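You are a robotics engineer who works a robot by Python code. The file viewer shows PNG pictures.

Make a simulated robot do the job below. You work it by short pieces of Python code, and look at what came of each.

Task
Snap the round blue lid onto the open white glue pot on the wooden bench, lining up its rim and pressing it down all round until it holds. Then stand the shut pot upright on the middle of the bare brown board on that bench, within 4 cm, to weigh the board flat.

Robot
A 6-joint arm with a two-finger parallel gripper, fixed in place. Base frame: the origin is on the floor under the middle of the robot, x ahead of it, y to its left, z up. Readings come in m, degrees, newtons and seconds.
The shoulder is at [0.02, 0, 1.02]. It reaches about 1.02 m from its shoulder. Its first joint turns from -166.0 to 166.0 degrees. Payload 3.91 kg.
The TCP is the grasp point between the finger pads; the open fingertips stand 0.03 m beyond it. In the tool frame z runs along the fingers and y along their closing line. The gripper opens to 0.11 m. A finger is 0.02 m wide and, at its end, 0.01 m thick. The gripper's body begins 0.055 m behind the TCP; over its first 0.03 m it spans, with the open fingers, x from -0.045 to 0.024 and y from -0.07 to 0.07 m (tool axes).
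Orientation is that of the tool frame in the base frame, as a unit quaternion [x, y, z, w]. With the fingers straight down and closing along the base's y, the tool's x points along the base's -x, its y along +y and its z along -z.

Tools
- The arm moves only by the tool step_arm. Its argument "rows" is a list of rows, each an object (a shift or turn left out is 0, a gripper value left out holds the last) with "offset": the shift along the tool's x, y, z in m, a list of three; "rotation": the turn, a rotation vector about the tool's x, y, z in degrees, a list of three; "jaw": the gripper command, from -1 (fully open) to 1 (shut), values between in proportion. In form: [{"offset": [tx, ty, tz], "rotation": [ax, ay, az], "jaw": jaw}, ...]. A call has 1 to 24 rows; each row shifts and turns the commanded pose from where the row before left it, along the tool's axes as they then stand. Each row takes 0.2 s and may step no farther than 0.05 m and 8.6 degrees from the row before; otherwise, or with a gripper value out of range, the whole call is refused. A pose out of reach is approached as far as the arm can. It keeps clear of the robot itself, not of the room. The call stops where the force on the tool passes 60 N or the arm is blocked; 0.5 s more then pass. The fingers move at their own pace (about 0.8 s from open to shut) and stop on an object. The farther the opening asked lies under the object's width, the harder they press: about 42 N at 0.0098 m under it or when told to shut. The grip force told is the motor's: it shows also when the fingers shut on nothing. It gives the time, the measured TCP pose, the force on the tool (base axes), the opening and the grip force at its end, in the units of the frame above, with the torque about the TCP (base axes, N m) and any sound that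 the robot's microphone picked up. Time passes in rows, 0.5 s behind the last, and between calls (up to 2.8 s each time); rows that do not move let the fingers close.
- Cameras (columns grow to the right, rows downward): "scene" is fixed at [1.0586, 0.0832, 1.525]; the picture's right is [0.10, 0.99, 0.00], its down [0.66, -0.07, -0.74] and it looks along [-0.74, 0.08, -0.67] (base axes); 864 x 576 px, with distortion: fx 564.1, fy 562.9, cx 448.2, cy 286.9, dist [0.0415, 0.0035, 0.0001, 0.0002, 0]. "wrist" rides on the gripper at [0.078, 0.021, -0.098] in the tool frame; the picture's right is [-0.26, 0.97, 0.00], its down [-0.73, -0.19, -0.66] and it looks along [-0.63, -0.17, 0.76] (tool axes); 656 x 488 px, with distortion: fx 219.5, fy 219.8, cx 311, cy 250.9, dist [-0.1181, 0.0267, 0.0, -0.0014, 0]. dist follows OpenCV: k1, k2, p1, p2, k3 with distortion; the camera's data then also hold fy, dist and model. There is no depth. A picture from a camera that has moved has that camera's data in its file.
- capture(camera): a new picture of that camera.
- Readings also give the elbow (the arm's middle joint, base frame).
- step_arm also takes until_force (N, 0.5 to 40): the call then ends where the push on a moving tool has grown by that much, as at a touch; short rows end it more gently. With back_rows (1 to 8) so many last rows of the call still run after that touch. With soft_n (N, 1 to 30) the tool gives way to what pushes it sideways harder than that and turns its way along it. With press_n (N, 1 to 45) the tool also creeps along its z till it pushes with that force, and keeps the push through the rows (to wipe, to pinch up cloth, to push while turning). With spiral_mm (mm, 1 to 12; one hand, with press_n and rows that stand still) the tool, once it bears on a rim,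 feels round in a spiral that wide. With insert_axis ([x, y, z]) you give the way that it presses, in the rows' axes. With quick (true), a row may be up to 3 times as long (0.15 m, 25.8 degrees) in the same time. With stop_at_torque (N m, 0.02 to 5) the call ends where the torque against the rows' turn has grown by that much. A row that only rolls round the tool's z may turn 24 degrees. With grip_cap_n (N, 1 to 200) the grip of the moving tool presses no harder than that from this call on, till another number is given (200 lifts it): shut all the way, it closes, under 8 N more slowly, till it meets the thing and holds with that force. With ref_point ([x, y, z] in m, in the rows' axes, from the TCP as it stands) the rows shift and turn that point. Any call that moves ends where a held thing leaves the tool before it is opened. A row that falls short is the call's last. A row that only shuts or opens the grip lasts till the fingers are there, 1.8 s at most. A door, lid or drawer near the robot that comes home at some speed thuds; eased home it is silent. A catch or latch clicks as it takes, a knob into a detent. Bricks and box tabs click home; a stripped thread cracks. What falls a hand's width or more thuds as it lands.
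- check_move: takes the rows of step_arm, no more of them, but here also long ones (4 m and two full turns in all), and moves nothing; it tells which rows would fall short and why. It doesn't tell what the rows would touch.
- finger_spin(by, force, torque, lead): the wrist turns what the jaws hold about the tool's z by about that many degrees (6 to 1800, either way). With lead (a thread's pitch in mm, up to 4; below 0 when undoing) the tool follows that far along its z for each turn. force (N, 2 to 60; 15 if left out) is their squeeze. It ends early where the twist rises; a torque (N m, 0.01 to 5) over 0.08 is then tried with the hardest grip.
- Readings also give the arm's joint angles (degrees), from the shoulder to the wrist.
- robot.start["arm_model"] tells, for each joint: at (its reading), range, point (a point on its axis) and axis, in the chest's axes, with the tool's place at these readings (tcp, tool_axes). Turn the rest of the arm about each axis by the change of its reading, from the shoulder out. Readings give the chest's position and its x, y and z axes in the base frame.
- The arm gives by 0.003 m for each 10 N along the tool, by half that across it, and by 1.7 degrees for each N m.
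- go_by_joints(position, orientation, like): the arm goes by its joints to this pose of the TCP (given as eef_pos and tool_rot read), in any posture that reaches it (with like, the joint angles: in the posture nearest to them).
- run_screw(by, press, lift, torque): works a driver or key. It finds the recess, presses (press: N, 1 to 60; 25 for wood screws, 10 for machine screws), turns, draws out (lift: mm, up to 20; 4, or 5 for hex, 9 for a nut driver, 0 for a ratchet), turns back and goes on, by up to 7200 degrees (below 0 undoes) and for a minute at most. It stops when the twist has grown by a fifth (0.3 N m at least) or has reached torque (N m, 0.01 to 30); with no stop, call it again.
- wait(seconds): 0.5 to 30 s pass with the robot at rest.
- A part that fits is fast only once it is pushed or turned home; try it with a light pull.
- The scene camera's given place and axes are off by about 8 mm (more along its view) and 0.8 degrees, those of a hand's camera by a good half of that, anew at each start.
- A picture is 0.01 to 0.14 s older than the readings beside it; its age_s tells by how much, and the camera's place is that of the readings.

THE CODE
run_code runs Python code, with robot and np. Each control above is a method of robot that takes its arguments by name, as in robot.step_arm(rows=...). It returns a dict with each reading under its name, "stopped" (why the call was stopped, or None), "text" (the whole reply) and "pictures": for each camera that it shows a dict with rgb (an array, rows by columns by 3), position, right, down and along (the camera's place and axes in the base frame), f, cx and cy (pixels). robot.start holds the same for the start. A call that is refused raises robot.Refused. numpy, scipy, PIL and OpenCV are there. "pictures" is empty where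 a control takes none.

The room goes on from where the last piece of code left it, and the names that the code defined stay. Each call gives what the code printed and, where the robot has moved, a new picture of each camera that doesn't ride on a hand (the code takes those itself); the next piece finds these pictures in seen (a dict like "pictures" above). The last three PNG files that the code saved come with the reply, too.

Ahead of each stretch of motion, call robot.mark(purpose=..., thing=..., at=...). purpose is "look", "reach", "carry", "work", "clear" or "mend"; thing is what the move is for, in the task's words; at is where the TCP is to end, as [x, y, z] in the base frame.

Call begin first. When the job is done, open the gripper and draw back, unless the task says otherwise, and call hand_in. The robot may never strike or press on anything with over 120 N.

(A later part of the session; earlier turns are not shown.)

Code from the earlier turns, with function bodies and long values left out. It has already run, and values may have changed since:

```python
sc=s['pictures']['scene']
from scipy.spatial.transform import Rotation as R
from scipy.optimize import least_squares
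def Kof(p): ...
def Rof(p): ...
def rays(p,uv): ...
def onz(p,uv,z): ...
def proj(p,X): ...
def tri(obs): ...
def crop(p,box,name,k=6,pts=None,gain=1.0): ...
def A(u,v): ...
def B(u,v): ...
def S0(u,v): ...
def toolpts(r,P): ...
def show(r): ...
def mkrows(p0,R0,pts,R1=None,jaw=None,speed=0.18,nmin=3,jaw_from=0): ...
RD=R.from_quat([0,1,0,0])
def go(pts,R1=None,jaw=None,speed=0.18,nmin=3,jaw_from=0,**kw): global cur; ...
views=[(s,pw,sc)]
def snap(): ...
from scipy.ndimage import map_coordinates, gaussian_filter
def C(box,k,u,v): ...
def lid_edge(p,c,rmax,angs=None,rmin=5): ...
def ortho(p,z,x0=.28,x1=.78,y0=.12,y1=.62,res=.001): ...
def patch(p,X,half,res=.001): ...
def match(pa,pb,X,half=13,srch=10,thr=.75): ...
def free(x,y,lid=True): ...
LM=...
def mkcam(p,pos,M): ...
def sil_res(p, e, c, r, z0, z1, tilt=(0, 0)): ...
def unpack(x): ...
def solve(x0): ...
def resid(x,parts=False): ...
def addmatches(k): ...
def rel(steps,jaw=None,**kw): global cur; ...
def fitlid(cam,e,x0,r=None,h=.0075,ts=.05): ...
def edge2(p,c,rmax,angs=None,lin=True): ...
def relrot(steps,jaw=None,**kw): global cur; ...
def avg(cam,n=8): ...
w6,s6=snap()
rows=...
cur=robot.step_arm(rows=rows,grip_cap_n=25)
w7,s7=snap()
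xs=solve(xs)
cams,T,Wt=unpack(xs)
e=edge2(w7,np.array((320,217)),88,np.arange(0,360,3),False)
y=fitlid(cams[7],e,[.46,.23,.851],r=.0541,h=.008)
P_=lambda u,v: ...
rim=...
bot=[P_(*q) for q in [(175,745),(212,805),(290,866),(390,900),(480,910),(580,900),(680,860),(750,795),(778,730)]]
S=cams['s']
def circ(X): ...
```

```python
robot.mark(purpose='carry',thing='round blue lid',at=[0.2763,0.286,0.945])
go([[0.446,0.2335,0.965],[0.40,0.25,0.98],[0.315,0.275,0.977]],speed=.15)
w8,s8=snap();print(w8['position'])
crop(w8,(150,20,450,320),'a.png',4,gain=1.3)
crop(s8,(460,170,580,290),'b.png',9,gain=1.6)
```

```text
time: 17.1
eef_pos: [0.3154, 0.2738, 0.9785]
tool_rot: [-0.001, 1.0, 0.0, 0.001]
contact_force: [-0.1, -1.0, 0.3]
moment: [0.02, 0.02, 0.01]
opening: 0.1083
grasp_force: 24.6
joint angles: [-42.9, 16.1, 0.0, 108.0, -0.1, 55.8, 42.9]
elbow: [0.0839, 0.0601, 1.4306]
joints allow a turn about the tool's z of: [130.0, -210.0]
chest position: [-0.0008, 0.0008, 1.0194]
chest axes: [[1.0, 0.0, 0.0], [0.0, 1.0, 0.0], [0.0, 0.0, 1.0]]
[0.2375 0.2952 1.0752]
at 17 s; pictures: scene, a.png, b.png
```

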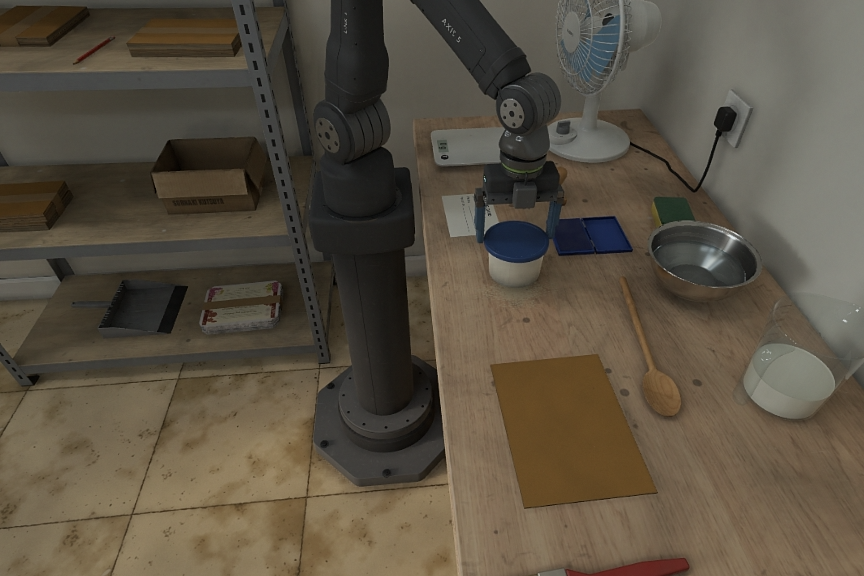

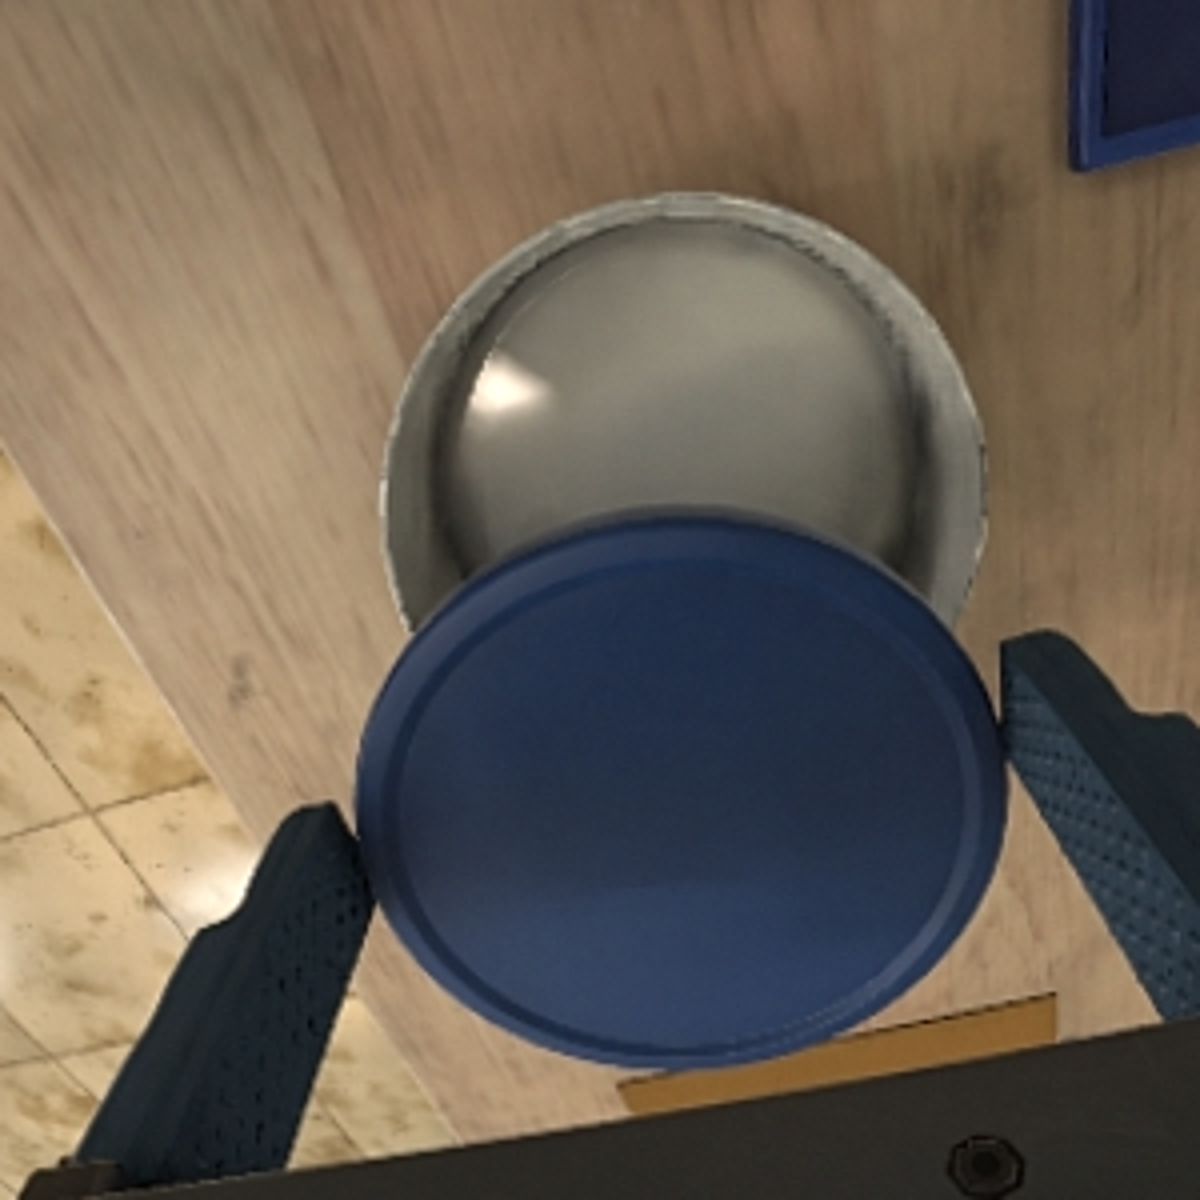

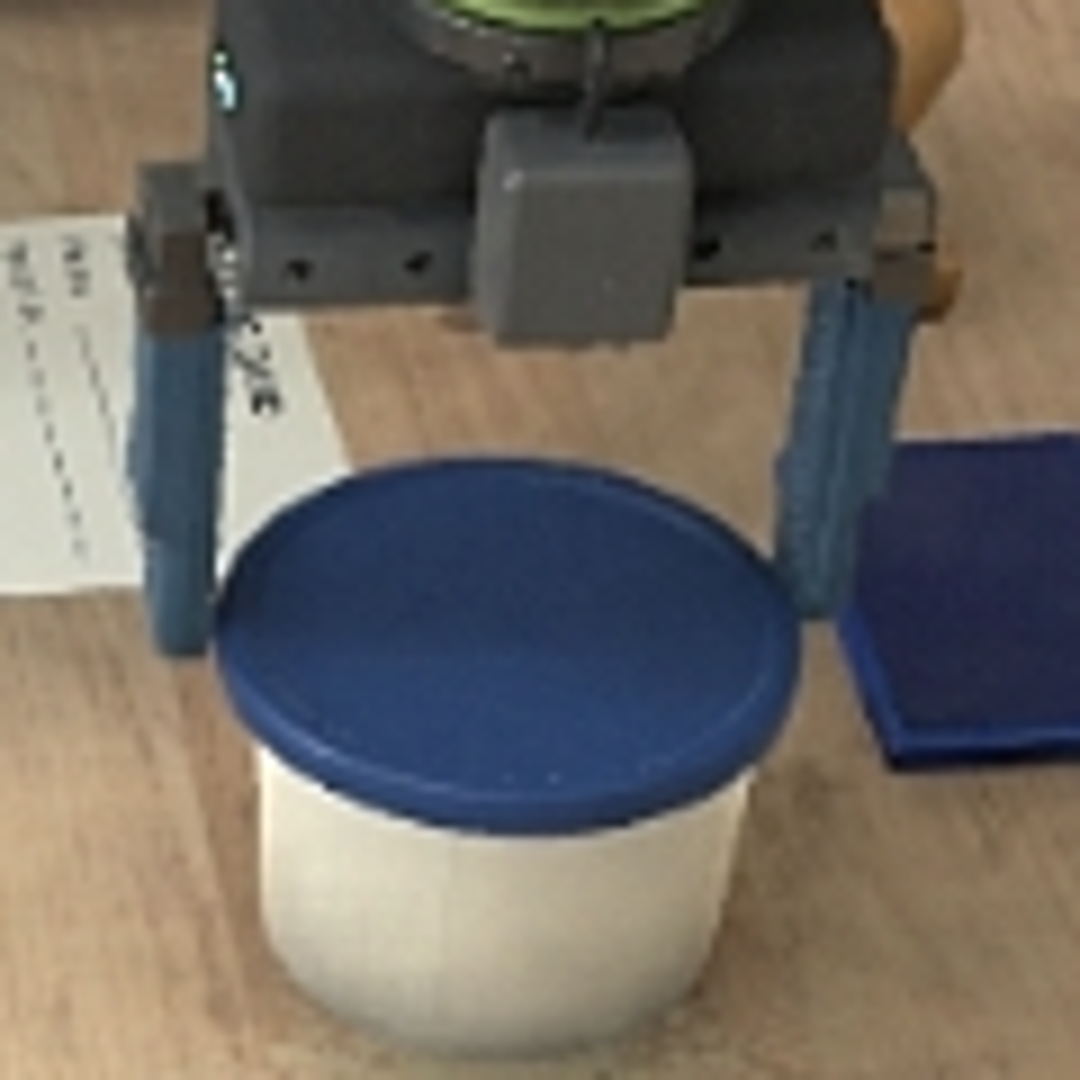

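```python
# more landmarks round the pot
for x in np.arange(.2,.42,.018):
    for yy in np.arange(.15,.46,.018):
        if x>.33 and free(x,yy): continue
        if np.hypot(x-.29,yy-.285)<.065 or (x<.29 and .23<yy<.37) or np.hypot(x-.452,yy-.228)<.078 or (x<.245 and yy>.36): continue
        LM.append({'s':proj(cams['s'],[x,yy,xs[12]])[0]})
addmatches(8)
xs=solve(xs)
cams,T,Wt=unpack(xs);S=cams['s']
def rim_edges(cam,c,r,z,angs,w=3.0):
    X=np.c_[c[0]+r*np.cos(np.radians(angs)),c[1]+r*np.sin(np.radians(angs)),np.full(len(angs),z)]
    uv=proj(cam,X);uc=proj(cam,[c[0],c[1],z])[0];im=cam['rgb'].astype(float)[...,2];out=[]
    for q in uv:
        d=(q-uc)/np.linalg.norm(q-uc);n=np.array([-d[1],d[0]]);t=np.arange(-w,w+.01,.1)
        v=np.mean([map_coordinates(im,(q+o*n+t[:,None]*d)[:,::-1].T,order=3) for o in(-1.5,0,1.5)],0)
        g=np.gradient(gaussian_filter(v,3));out.append(q+d*t[g.argmin()])
    return np.array(out)
ew=rim_edges(cams[8],(.2895,.2857),.0513,.92,np.arange(85,270,4))
es=rim_edges(S,(.2895,.2857),.0513,.92,np.r_[np.arange(65,195,5),np.arange(245,275,5)],w=2)
crop(w8,(235,55,410,200),'a.png',7,ew,gain=1.3)
crop(sc,(475,212,560,297),'b.png',12,es,gain=1.3)
def f(y):
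    a=onz(cams[8],ew,y[2]);b=onz(S,es,y[2])
    return np.r_[(np.hypot(a[:,0]-y[0],a[:,1]-y[1])-y[3])/.0003,(np.hypot(b[:,0]-y[0],b[:,1]-y[1])-y[3])/.0007]
o=least_squares(f,[.29,.286,.92,.051],loss='soft_l1',x_scale=.001);pot=o.x;print('pot',pot,o.fun.std())
for z in (.918,.92,.922): print(z,circ(onz(cams[8],ew,z)),circ(onz(S,es,z)))
S8=dict(S);S8['rgb']=s8['rgb']
el_s=edge2(S8,np.array((516.3,241.5)),36,np.arange(0,360,4),False)
el_w=edge2(w8,np.array((320,217)),88,np.arange(0,360,3),False)
fitlid(cams[8],el_w,T[8][0]+[.013,0,-.032],r=.0541,h=.008)
def f(y): return np.r_[sil_res(cams[8],el_w,y[:2],y[5],y[2],y[2]+y[6],y[3:5])/.4,sil_res(S,el_s,y[:2],y[5],y[2],y[2]+y[6],y[3:5])/.3]
o=least_squares(f,np.r_[T[8][0]+[.013,0,-.032],0,0,.054,.008],loss='soft_l1',x_scale=.001);print(o.x,o.fun.std());lid=o.x
print('tcp',T[8][0],'lid-tcp',lid[:3]-T[8][0],'pot-lid',pot[:3]-lid[:3])
```

```text
matches 49
scene [ 0.0039  0.0055  0.0049  0.0018 -0.0106  0.0063] [0.0012 0.0012 0.0014 0.0005 0.0006 0.0018]
wrist [-0.0047 -0.0042  0.0037 -0.002  -0.0017  0.0017] [0.0002 0.0002 0.0008 0.0005 0.0005 0.0018]
zt,lx,ly,lr,lh,fw,fz,bias,tilt [ 0.849   0.4602  0.2299  0.0538  0.0074  0.0095  0.03    0.0488  0.0032 -0.0194] [0.0008 0.0003 0.0003 0.0002 0.0004 0.0002 0.0007 0.085  0.0031 0.0027]
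[[-0.0004  0.001  -0.0003  0.0004 -0.0005  0.0001]
 [ 0.0005 -0.0002 -0.0005 -0.0005  0.0006  0.0005]
 [-0.0002 -0.0001 -0.0003 -0.0002  0.0005 -0.    ]
 [ 0.0003 -0.      0.0004  0.0006 -0.0001  0.0004]
 [ 0.0005  0.0002 -0.      0.0002 -0.0001  0.0003]
 [-0.0015 -0.0004  0.0008 -0.001   0.0005 -0.0004]
 [ 0.0001  0.0008  0.001   0.     -0.0001 -0.0003]
 [ 0.0001 -0.0002 -0.0003  0.0001  0.0002 -0.0004]
 [ 0.0004  0.0004 -0.0012  0.     -0.001  -0.    ]]
{'prior': 0.76, 'pose': 0.59, 'lm': 0.5, 'fw': 0.63, 'fs': 0.48, 'lids': 0.37, 'lid0': 0.27, 'lid1': 0.72, 'lid2': 1.32}
pot [0.2904 0.2849 0.921  0.051 ] 0.8904866061679659
0.918 (array([0.2913, 0.2848, 0.0519]), np.float64(0.0002831570755619545)) (array([0.2865, 0.2856, 0.0514]), np.float64(0.0004933343514381094))
0.92 (array([0.2906, 0.2849, 0.0512]), np.float64(0.0002794642076055896)) (array([0.289 , 0.2849, 0.0512]), np.float64(0.0004917217861349433))
0.922 (array([0.29  , 0.285 , 0.0505]), np.float64(0.00027577133964921946)) (array([0.2916, 0.2843, 0.051 ]), np.float64(0.0004901092208317578))
[ 0.3291  0.2739  0.9454  0.0101 -0.0213  0.0541] [0.0002 0.0001 0.0003 0.0033 0.0033 0.0001] 0.6944360462119772
[ 0.3285  0.274   0.9463  0.0093 -0.0203  0.0537  0.0079] 2.7200087398689785
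tcp [0.3158 0.2742 0.9773] lid-tcp [ 0.0127 -0.0002 -0.0309] pot-lid [-0.0381  0.0109 -0.0253]
at 17 s; pictures: a.png, b.png
```

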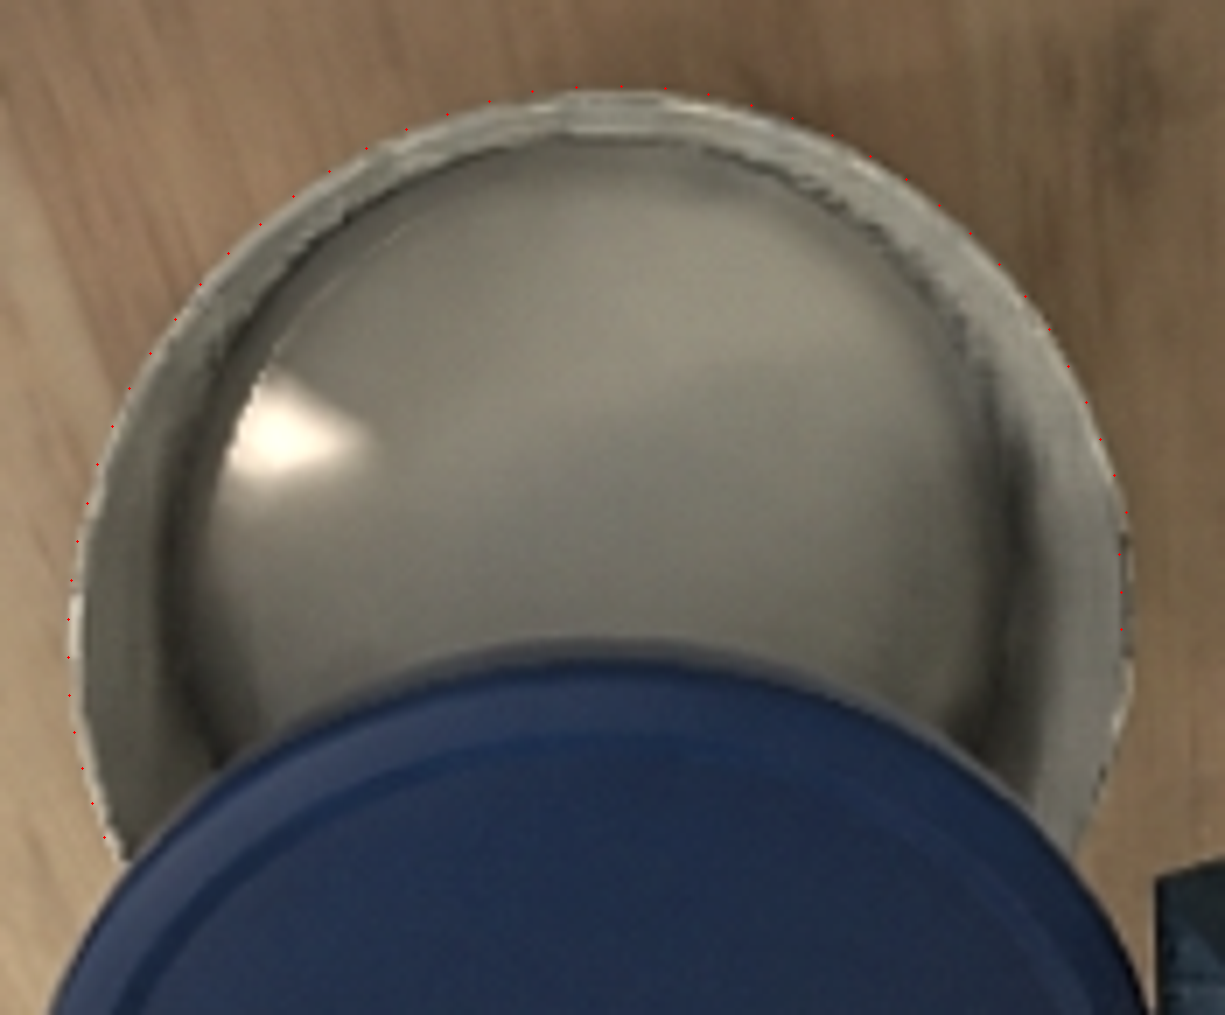

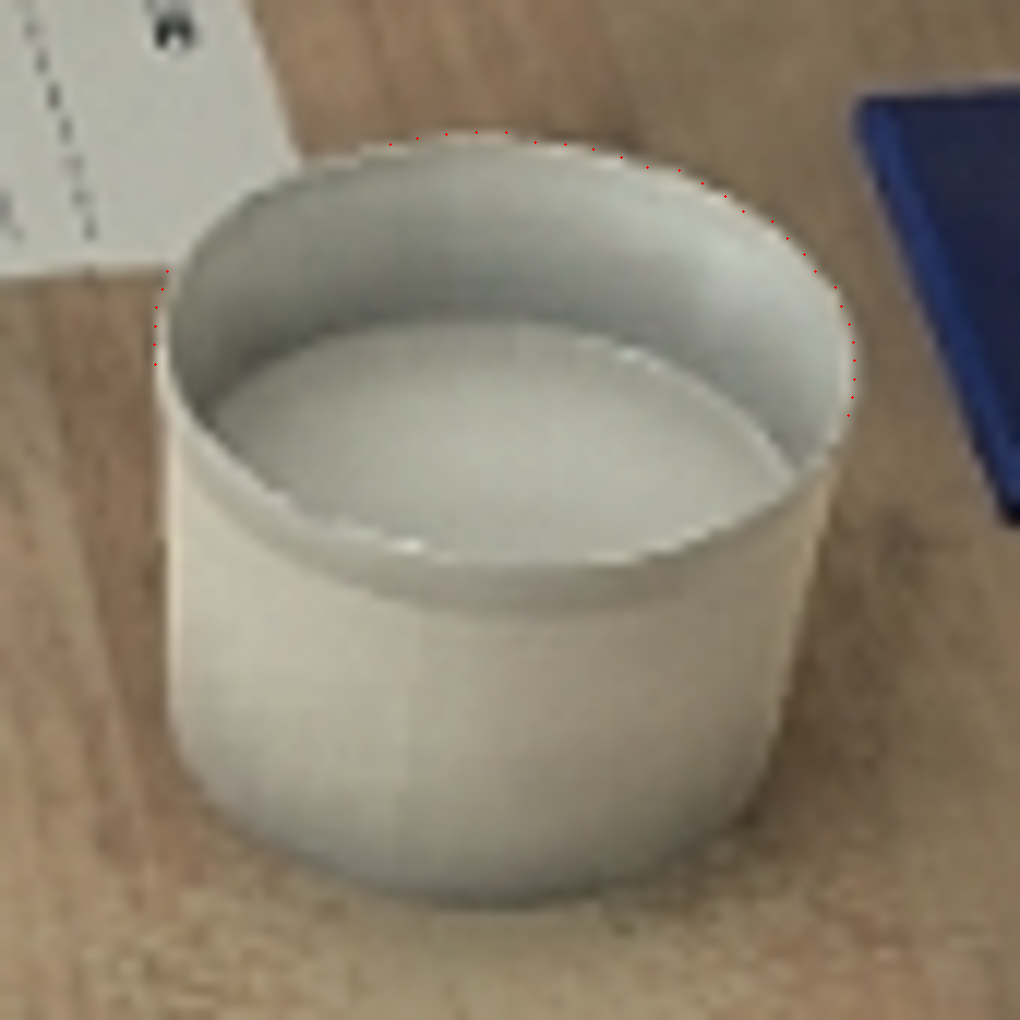

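```python
robot.mark(purpose='carry',thing='round blue lid',at=[0.278,0.285,0.9575])
n=7;t=np.linspace(0,1,n+1);u=3*t**2-2*t**3
t2=np.clip(t*n/(n-1),0,1);uxy=3*t2**2-2*t2**3;uz=u**1.8
st=[([-.0384*(uxy[i+1]-uxy[i]),.0108*(uxy[i+1]-uxy[i]),-.020*(uz[i+1]-uz[i])],np.array([-.25,1.2,0])*(uxy[i+1]-uxy[i])) for i in range(n)]
relrot(st,ref_point=[-.013,0,.0315])
w9,s9=snap();print(w9['position'])
addmatches(9);xs=solve(xs);cams,T,Wt=unpack(xs);S=cams['s']
def refit_pot():
    def f(y):
        a=onz(cams[8],ew,y[2]);b=onz(S,es,y[2])
        return np.r_[(np.hypot(a[:,0]-y[0],a[:,1]-y[1])-y[3])/.0003,(np.hypot(b[:,0]-y[0],b[:,1]-y[1])-y[3])/.0007]
    return least_squares(f,[.29,.286,.92,.051],loss='soft_l1',x_scale=.001).x
pot=refit_pot()
L=T[9][0]+T[9][1].apply([-.013,0,.0315]);print('pot',pot,'lid',L,'diff',pot[:3]-L)
crop(w9,(150,20,450,320),'a.png',4,gain=1.3)
crop(s9,(460,180,580,300),'b.png',9,gain=1.6)
```

```text
time: 18.9
eef_pos: [0.2788, 0.2842, 0.9582]
tool_rot: [0.0, 1.0, 0.0, -0.012]
contact_force: [-0.3, -0.2, -0.7]
moment: [0.01, 0.03, 0.01]
opening: 0.1083
grasp_force: 24.8
joint angles: [-47.3, 16.4, 0.0, 111.4, 1.3, 53.1, 46.4]
elbow: [0.0829, 0.067, 1.4332]
joints allow a turn about the tool's z of: [120.0, -220.0]
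chest position: [-0.0008, 0.0008, 1.0194]
chest axes: [[1.0, 0.0, 0.0], [0.0, 1.0, 0.0], [0.0, 0.0, 1.0]]
[0.2028 0.3062 1.0564]
matches 41
scene [ 0.0038  0.0058  0.0049  0.0016 -0.0107  0.0066] [0.0012 0.0012 0.0013 0.0004 0.0006 0.0017]
wrist [-0.0047 -0.0042  0.0037 -0.002  -0.0017  0.0013] [0.0002 0.0002 0.0008 0.0005 0.0005 0.0017]
zt,lx,ly,lr,lh,fw,fz,bias,tilt [ 0.8491  0.4602  0.2299  0.0538  0.0074  0.0095  0.03    0.052   0.0032 -0.0194] [0.0008 0.0003 0.0003 0.0001 0.0004 0.0002 0.0007 0.0849 0.0031 0.0027]
[[-0.0004  0.001  -0.0003  0.0004 -0.0005  0.    ]
 [ 0.0004 -0.0002 -0.0005 -0.0004  0.0007  0.0004]
 [-0.0002 -0.0001 -0.0002 -0.0001  0.0005 -0.0001]
 [ 0.0003 -0.0001  0.0004  0.0006 -0.0001  0.0003]
 [ 0.0005  0.0002  0.      0.0003 -0.      0.0002]
 [-0.0015 -0.0005  0.0008 -0.001   0.0005 -0.0005]
 [ 0.0001  0.0008  0.001   0.     -0.0001 -0.0004]
 [ 0.0001 -0.0002 -0.0003  0.0001  0.0002 -0.0005]
 [ 0.0004  0.0003 -0.0012  0.     -0.0009 -0.0001]
 [-0.0001  0.0007 -0.0009 -0.0001 -0.0004  0.001 ]]
{'prior': 0.75, 'pose': 0.6, 'lm': 0.58, 'fw': 0.62, 'fs': 0.48, 'lids': 0.37, 'lid0': 0.27, 'lid1': 0.72, 'lid2': 1.32}
pot [0.2905 0.2848 0.921  0.051 ] lid [0.2909 0.2849 0.9255] diff [-0.0005 -0.     -0.0044]
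at 19 s; pictures: scene, a.png, b.png
```

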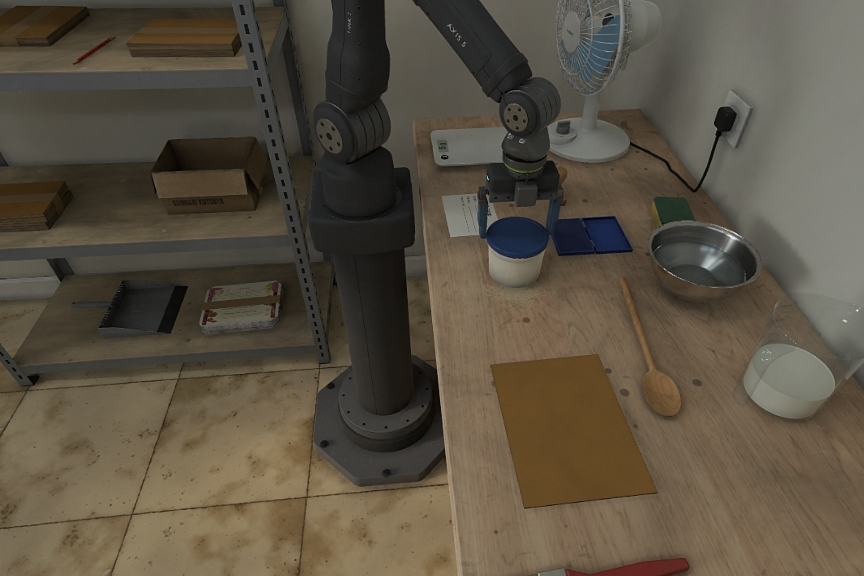

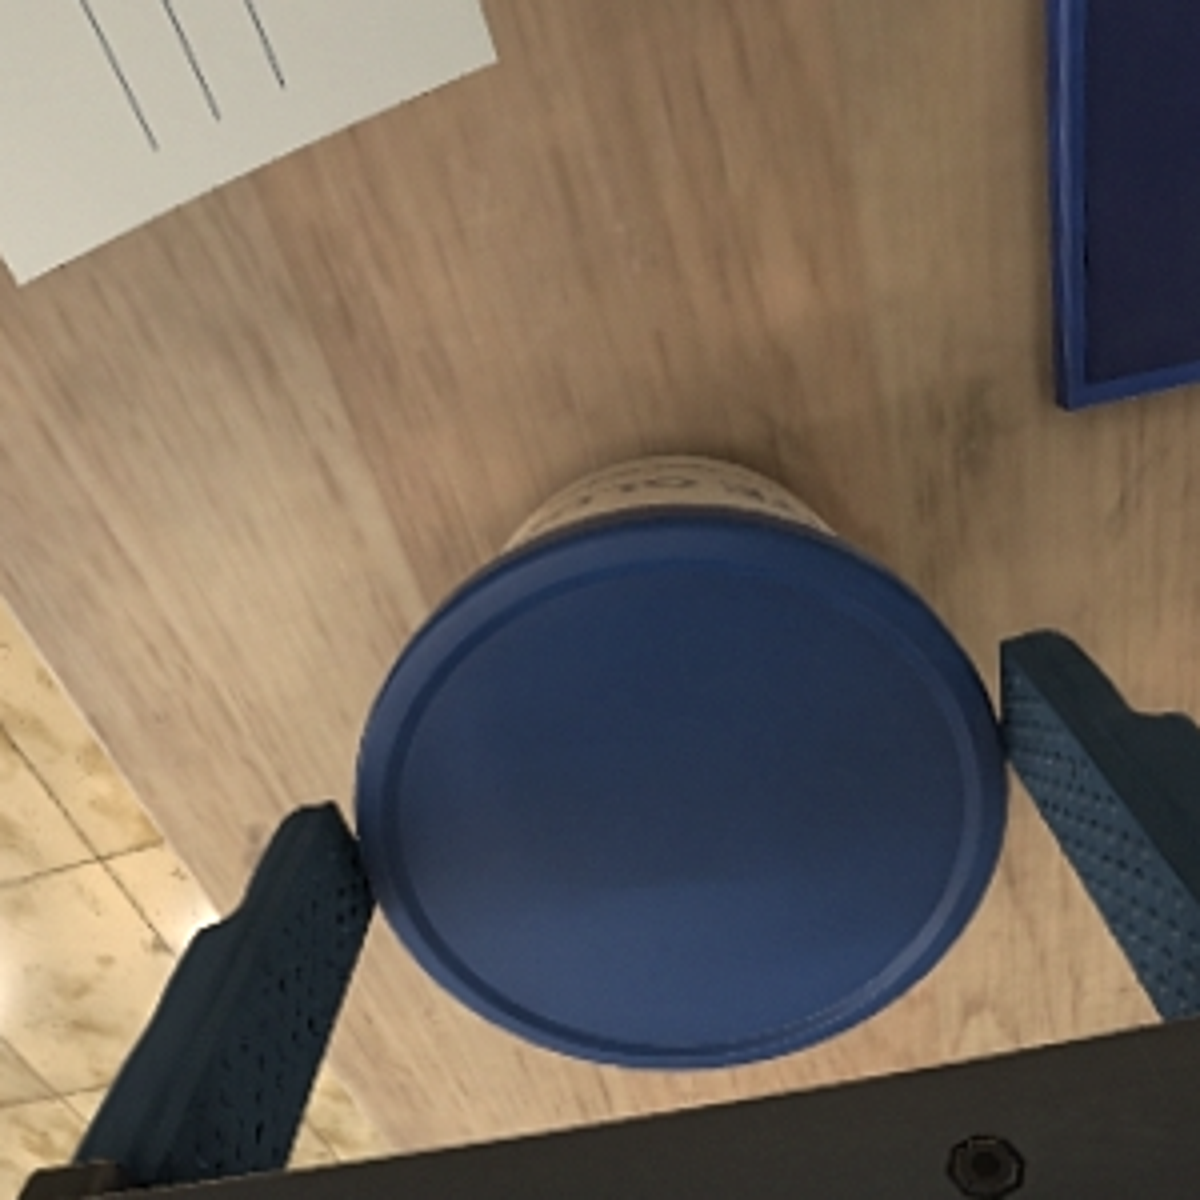

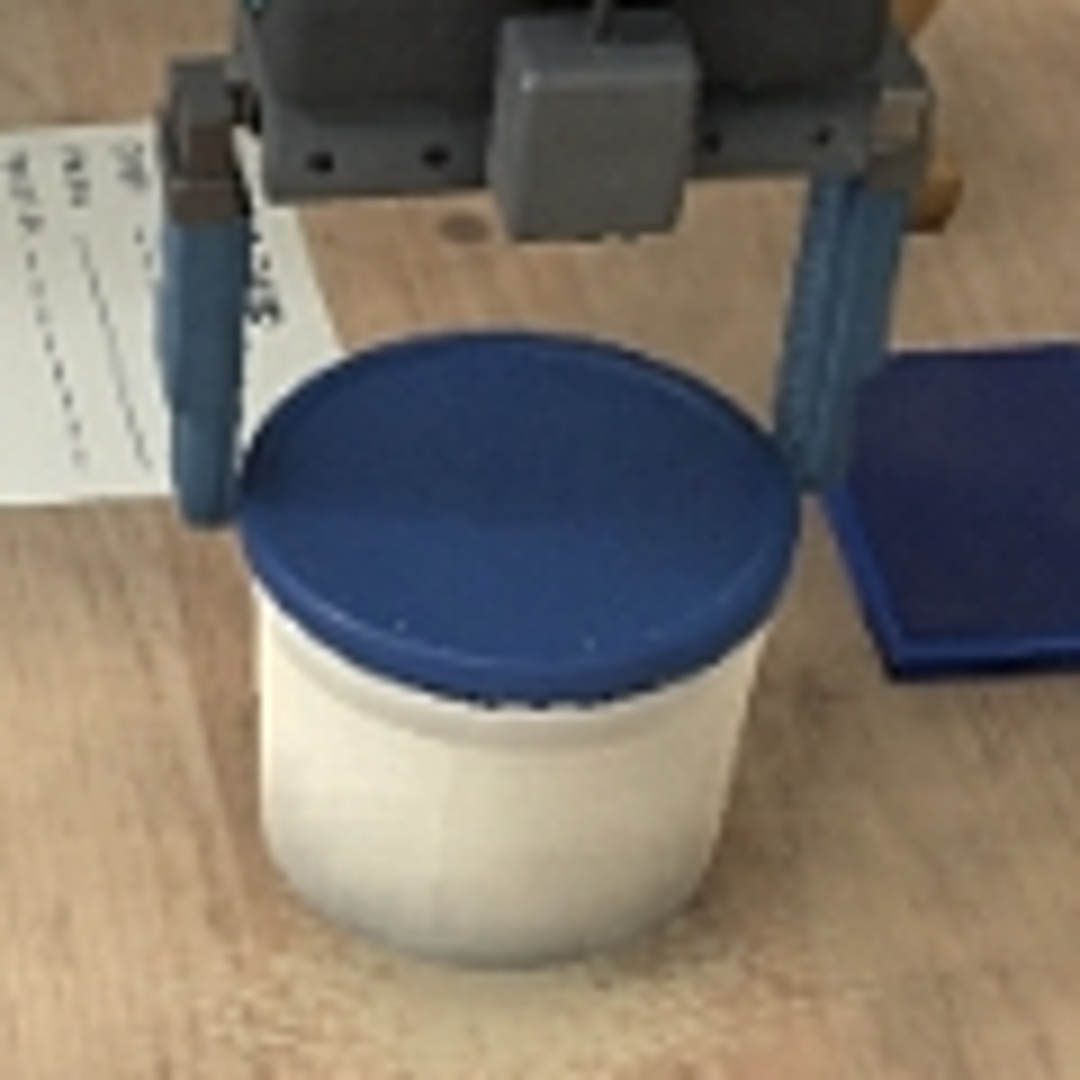

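```python
robot.mark(purpose='work',thing='round blue lid onto the glue pot',at=[0.2783,0.2849,0.947])
rel([[-.0003,0,-.002]]+[[0,0,-.002]]*7,until_force=8)
w10,s10=snap();print(w10['position'])
def lidscene(p,c=(517.5,238.5),rm=36,xy=None):
    q=dict(cams['s']);q['rgb']=p['rgb']
    e=edge2(q,np.array(c),rm,np.arange(0,360,3),False)
    def f(y): return np.r_[sil_res(q,e,y[:2],.0541,y[2],y[2]+.0084,y[3:5])/.3,(y[0]-(pot[0] if xy is None else xy[0]))/.0005]
    o=least_squares(f,[.29,.285,.92,0,0] if xy is None else [*xy,.92,0,0],loss='cauchy',x_scale=.001);print('scene lid',o.x,np.median(abs(o.fun)));return o.x
lidscene(s9,(517.5,237));lidscene(s10,(517,240))
crop(w10,(150,20,450,320),'a.png',4,gain=1.3)
crop(s10,(460,180,580,300),'b.png',9,gain=1.6)
```

```text
time: 20.9
eef_pos: [0.2776, 0.2838, 0.9494]
tool_rot: [0.0, 1.0, 0.0, -0.011]
contact_force: [-0.4, 0.5, 0.9]
moment: [0.0, -0.05, 0.04]
opening: 0.1083
grasp_force: 25.1
joint angles: [-47.3, 17.3, 0.0, 111.9, 1.2, 51.7, 46.5]
elbow: [0.085, 0.0702, 1.4265]
joints allow a turn about the tool's z of: [120.0, -220.0]
chest position: [-0.0008, 0.0008, 1.0194]
chest axes: [[1.0, 0.0, 0.0], [0.0, 1.0, 0.0], [0.0, 0.0, 1.0]]
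stopped in row 8: the force on the tool changed by as much as was asked; the commanded pose now lies on the row's line, as far along as the tool got
[0.2019 0.3047 1.0486]
scene lid [0.2766 0.2885 0.9143 0.011  0.0249] 0.4381521375401
scene lid [0.2803 0.2872 0.9087 0.01   0.0068] 0.3334324622525536
at 21 s; pictures: scene, a.png, b.png
```

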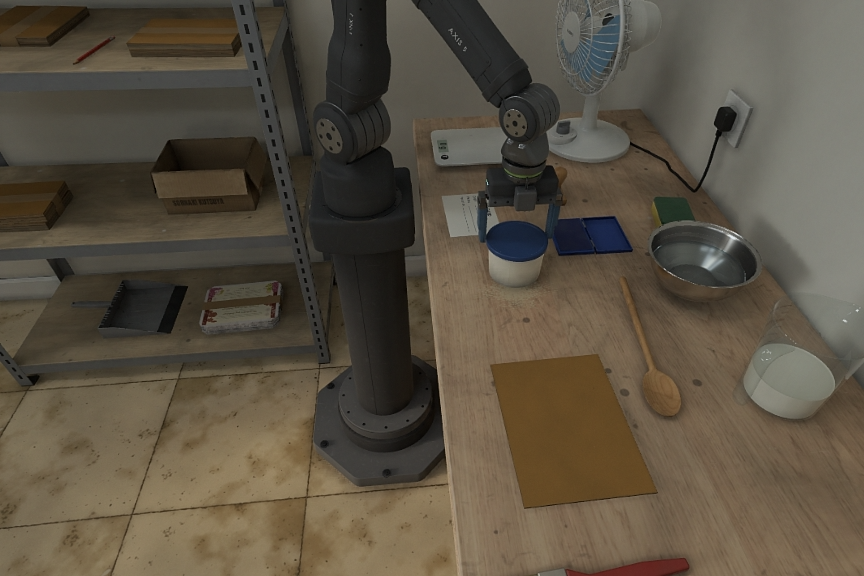

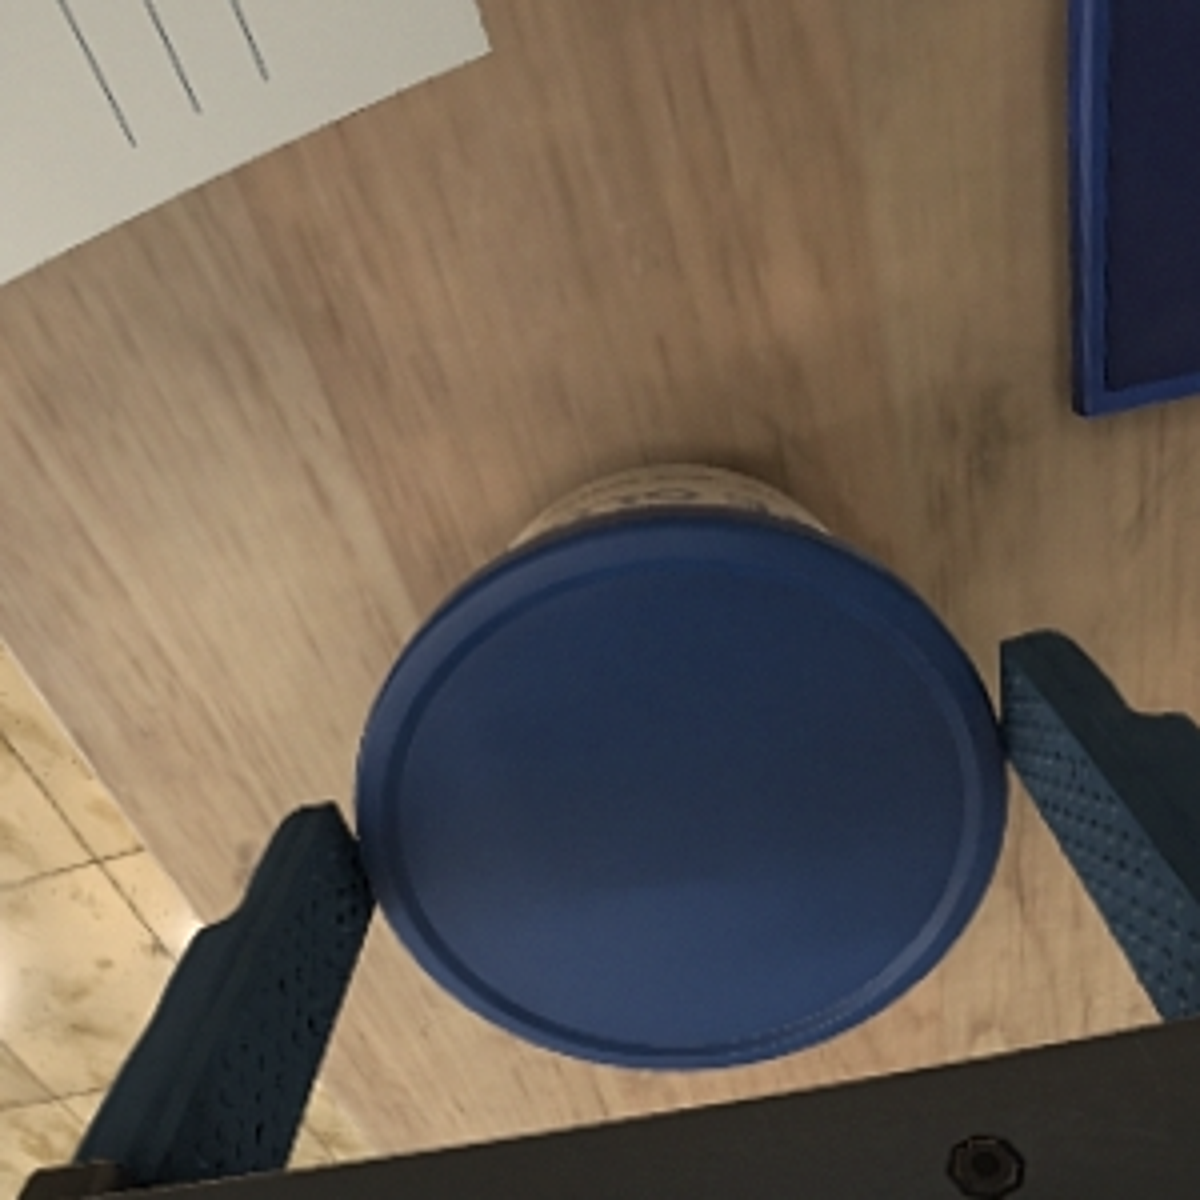

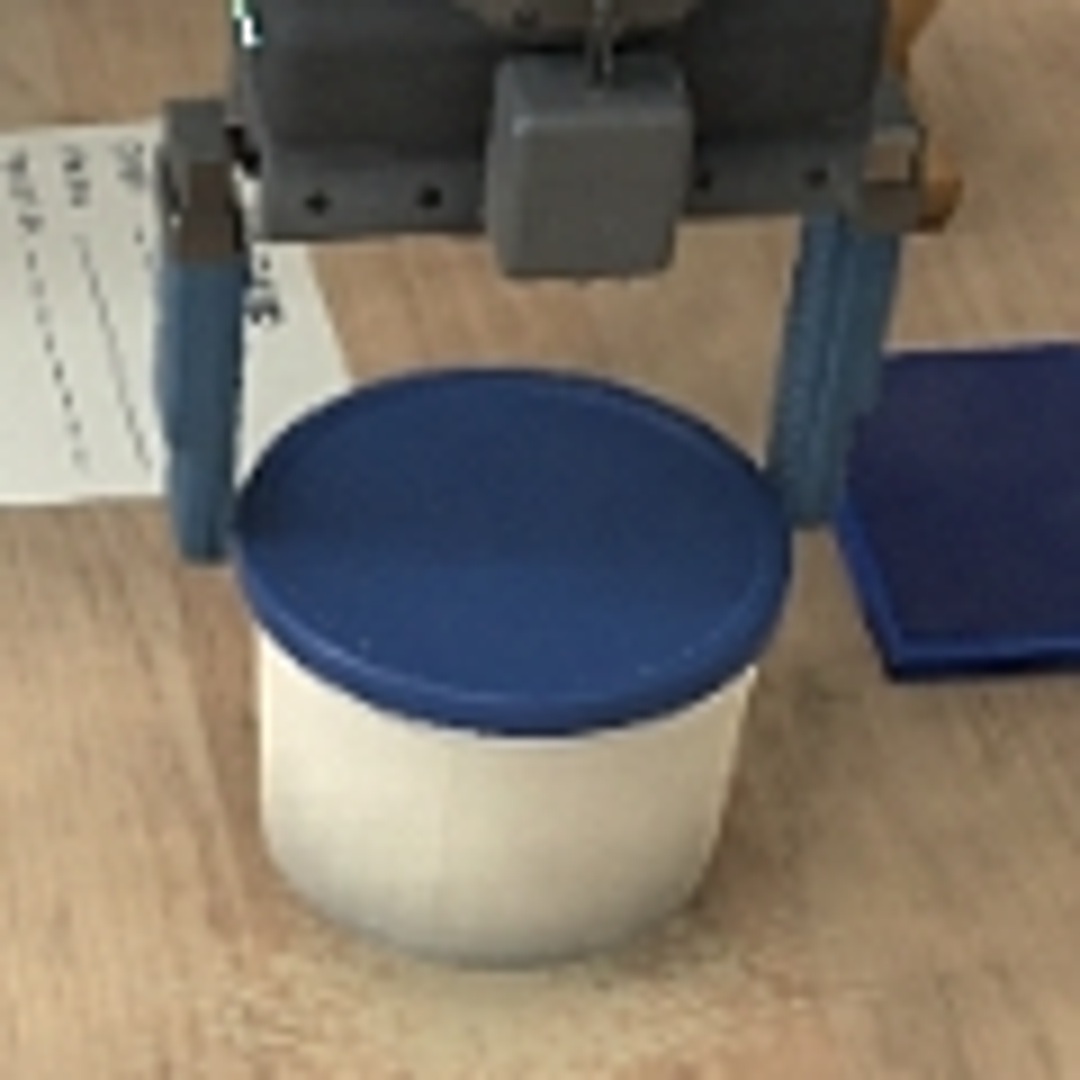

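```python
robot.mark(purpose='work',thing='round blue lid onto the glue pot',at=[0.2778,0.2843,0.946])
ax=R.from_quat(cur['tool_rot']).inv().apply([0,0,-1]).tolist()
try:
    cur=robot.step_arm(rows=[{'jaw':1}]*8,press_n=40,grip_cap_n=200,insert_axis=ax)
except robot.Refused as ex:
    print('refused',ex)
    cur=robot.step_arm(rows=[{'jaw':1}]*8,press_n=40,grip_cap_n=200)
show(cur)
w11,s11=snap();print(w11['position'])
crop(w11,(150,20,450,320),'a.png',4,gain=1.3)
crop(s11,(460,180,580,300),'b.png',9,gain=1.6)
```

```text
time: 22.8
eef_pos: [0.2786, 0.2845, 0.9477]
tool_rot: [0.0, 1.0, 0.001, -0.006]
contact_force: [-5.3, -0.8, 37.7]
mean force: [-4.49, -0.65, 31.75]
moment: [-0.14, -0.19, 0.02]
opening: 0.1081
grasp_force: 41.2
joint angles: [-47.5, 17.4, 0.0, 112.1, 0.7, 50.9, 47.1]
elbow: [0.0882, 0.074, 1.4299]
joints allow a turn about the tool's z of: [120.0, -220.0]
chest position: [-0.0013, 0.0005, 1.0194]
chest axes: [[1.0, 0.0, 0.0005], [0.0, 1.0, 0.0004], [-0.0005, -0.0004, 1.0]]
heard: snap
[0.2022 0.3064 1.0449]
at 23 s; pictures: scene, a.png, b.png
```

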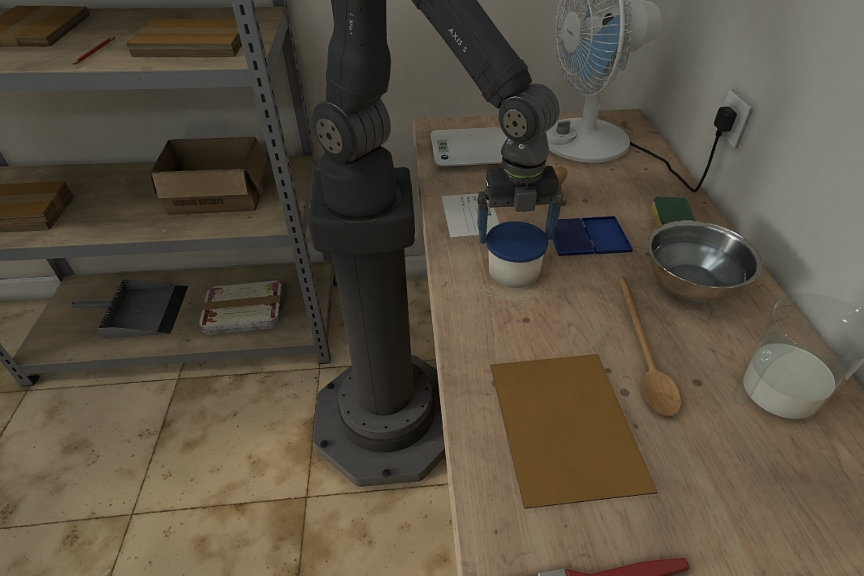

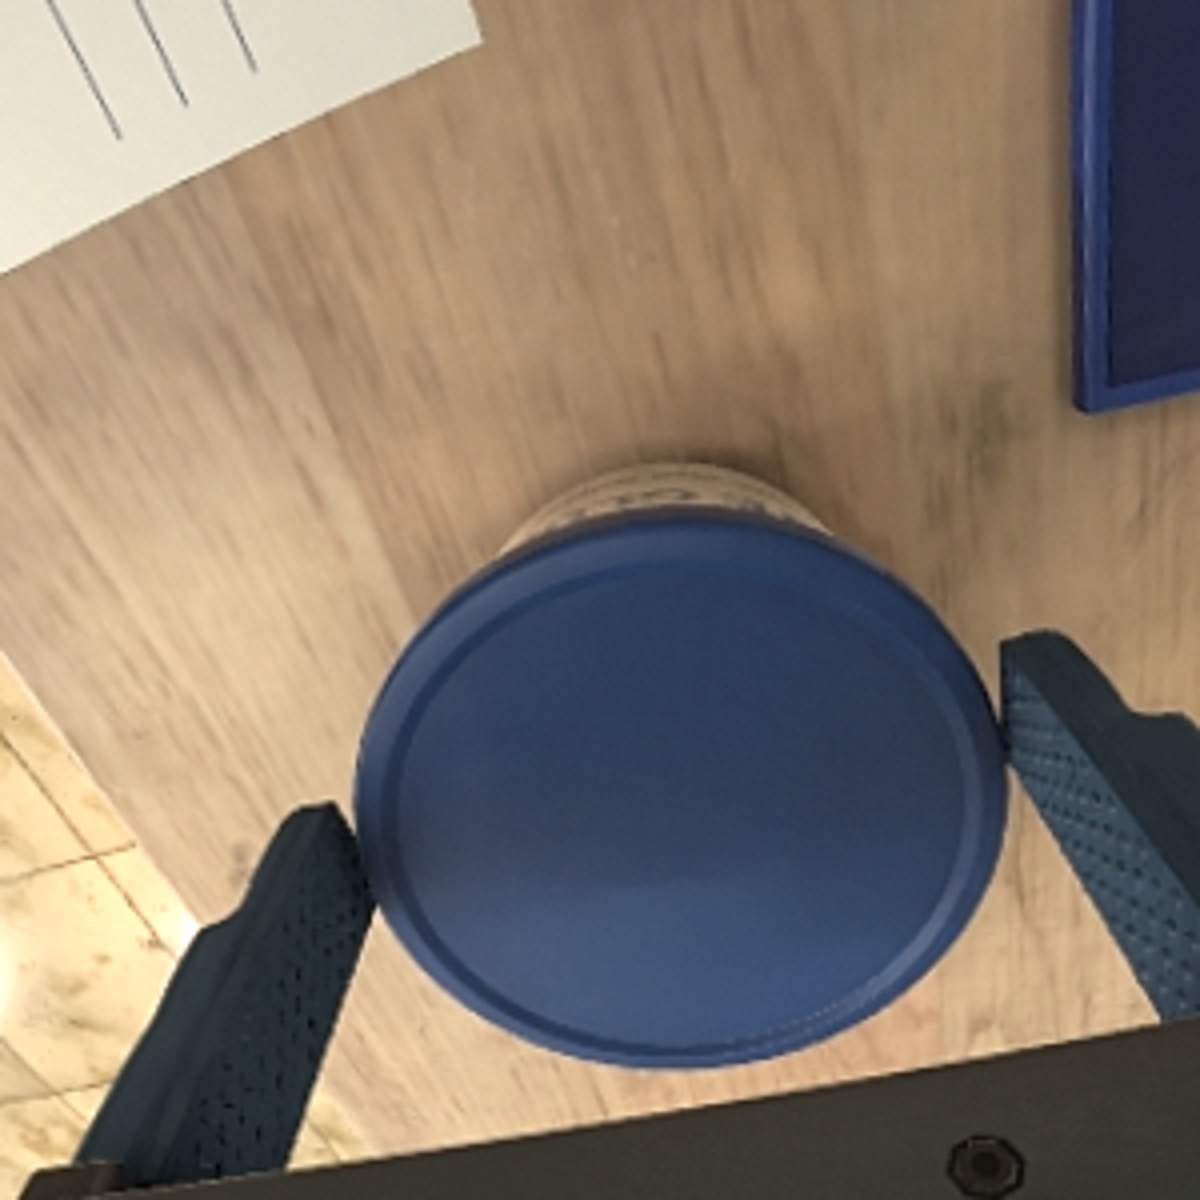

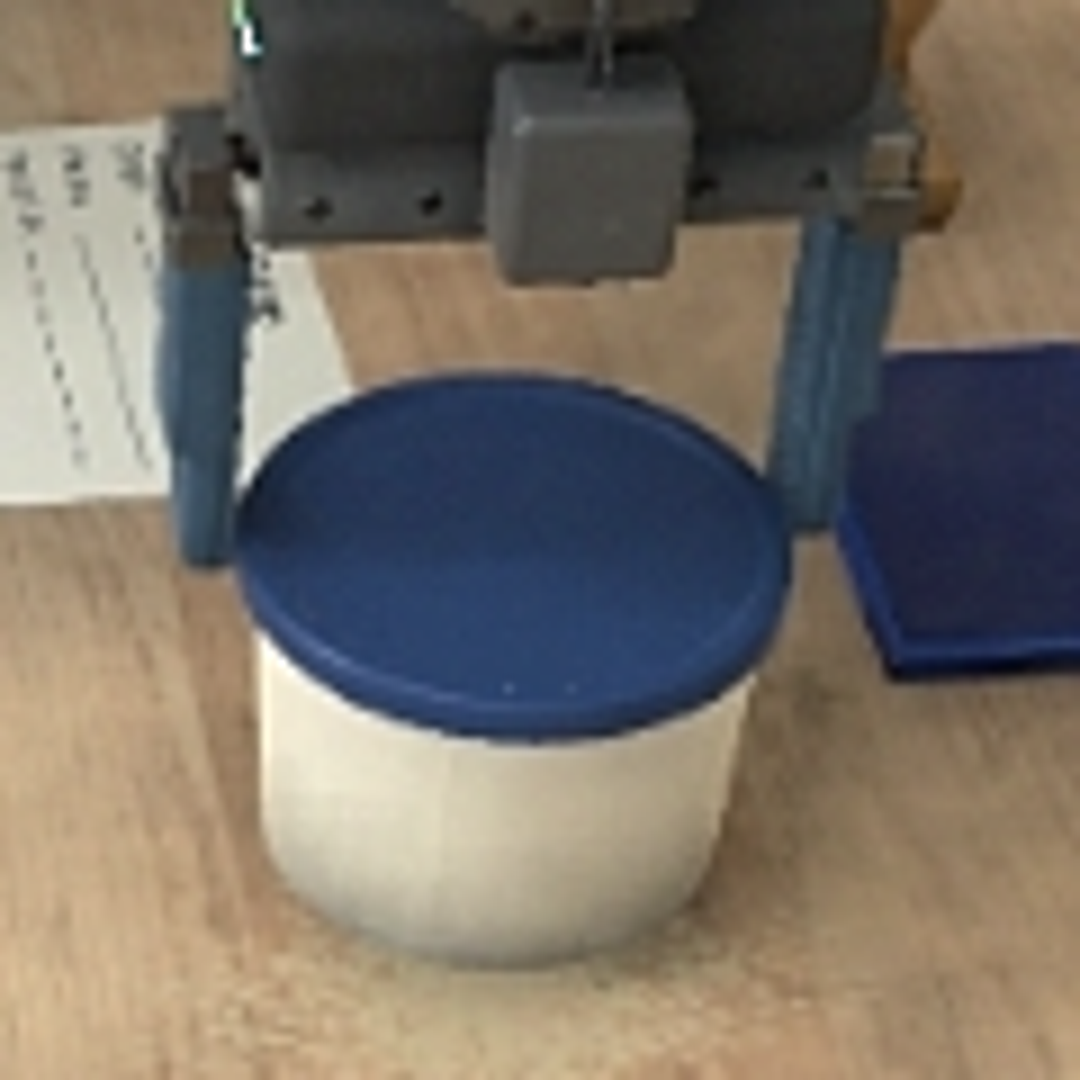

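```python
addmatches(10);addmatches(11);xs=solve(xs);cams,T,Wt=unpack(xs);S=cams['s'];pot=refit_pot();print('pot',pot)
def lidstereo(k,cs):
    q=dict(cams['s']);q['rgb']=views[k][2]['rgb']
    e1=edge2(q,np.array(cs),36,np.arange(0,360,3),False);e2=edge2(views[k][1],np.array((320,217)),88,np.arange(0,360,2),False)
    def f(y): return np.r_[sil_res(cams[k],e2,y[:2],y[5],y[2],y[2]+.008,y[3:5])/.4,sil_res(q,e1,y[:2],y[5]+.0003,y[2],y[2]+.008,y[3:5])/.3]
    o=least_squares(f,np.r_[T[k][0]+[.013,0,-.032],0,0,.054],loss='cauchy',x_scale=.001);print(k,o.x,'tcp',T[k][0],(T[k][1]*RD.inv()).as_rotvec())
lidstereo(7,(501.5,340));lidstereo(9,(517.5,237));lidstereo(10,(517,240));lidstereo(11,(517,241))
```

```text
matches 38
matches 38
scene [ 0.0039  0.0063  0.0049  0.0014 -0.0106  0.0072] [0.0011 0.0011 0.0013 0.0004 0.0005 0.0015]
wrist [-0.0047 -0.0042  0.0037 -0.0019 -0.0018  0.0007] [0.0002 0.0002 0.0008 0.0004 0.0004 0.0015]
zt,lx,ly,lr,lh,fw,fz,bias,tilt [ 0.8492  0.4601  0.2299  0.0538  0.0075  0.0095  0.03    0.0536  0.0031 -0.0194] [0.0008 0.0003 0.0003 0.0001 0.0004 0.0002 0.0007 0.0849 0.0031 0.0027]
[[-0.0003  0.001  -0.0002  0.0004 -0.0006 -0.0001]
 [ 0.0004 -0.0002 -0.0004 -0.0004  0.0007  0.0003]
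 [-0.0002 -0.0002 -0.0001 -0.0001  0.0006 -0.0002]
 [ 0.0003 -0.0001  0.0005  0.0006 -0.0001  0.0002]
 [ 0.0004  0.0001  0.0001  0.0003 -0.      0.0001]
 [-0.0016 -0.0005  0.0009 -0.0009  0.0005 -0.0006]
 [ 0.0001  0.0007  0.0011  0.     -0.0001 -0.0006]
 [ 0.0001 -0.0003 -0.0002  0.0002  0.0003 -0.0007]
 [ 0.0004  0.0002 -0.0011  0.     -0.0009 -0.0003]
 [-0.0002  0.0005 -0.0008 -0.0001 -0.0004  0.0009]
 [ 0.0007  0.0006 -0.001   0.0001 -0.0001  0.0011]
 [-0.0001  0.0002 -0.0009 -0.0006 -0.0001  0.0001]]
{'prior': 0.75, 'pose': 0.62, 'lm': 0.67, 'fw': 0.63, 'fs': 0.48, 'lids': 0.37, 'lid0': 0.27, 'lid1': 0.72, 'lid2': 1.32}
pot [0.2904 0.2847 0.9212 0.051 ]
7 [ 0.4595  0.2331  0.8506  0.0078 -0.0261  0.0537] tcp [0.4469 0.2332 0.8818] [ 0.0002 -0.0017  0.0013]
9 [0.2906 0.2847 0.9256 0.0045 0.0055 0.054 ] tcp [0.2786 0.2847 0.9574] [-0.0001  0.0236  0.0009]
10 [ 0.2902  0.2844  0.9169  0.0054 -0.0019  0.0538] tcp [0.2783 0.2844 0.9484] [0.0001 0.0219 0.0011]
11 [ 0.2906  0.2847  0.9157  0.0036 -0.0024  0.0537] tcp [0.2785 0.2847 0.9468] [0.0014 0.0119 0.0001]
at 23 s; pictures: none, as the robot has not moved
```

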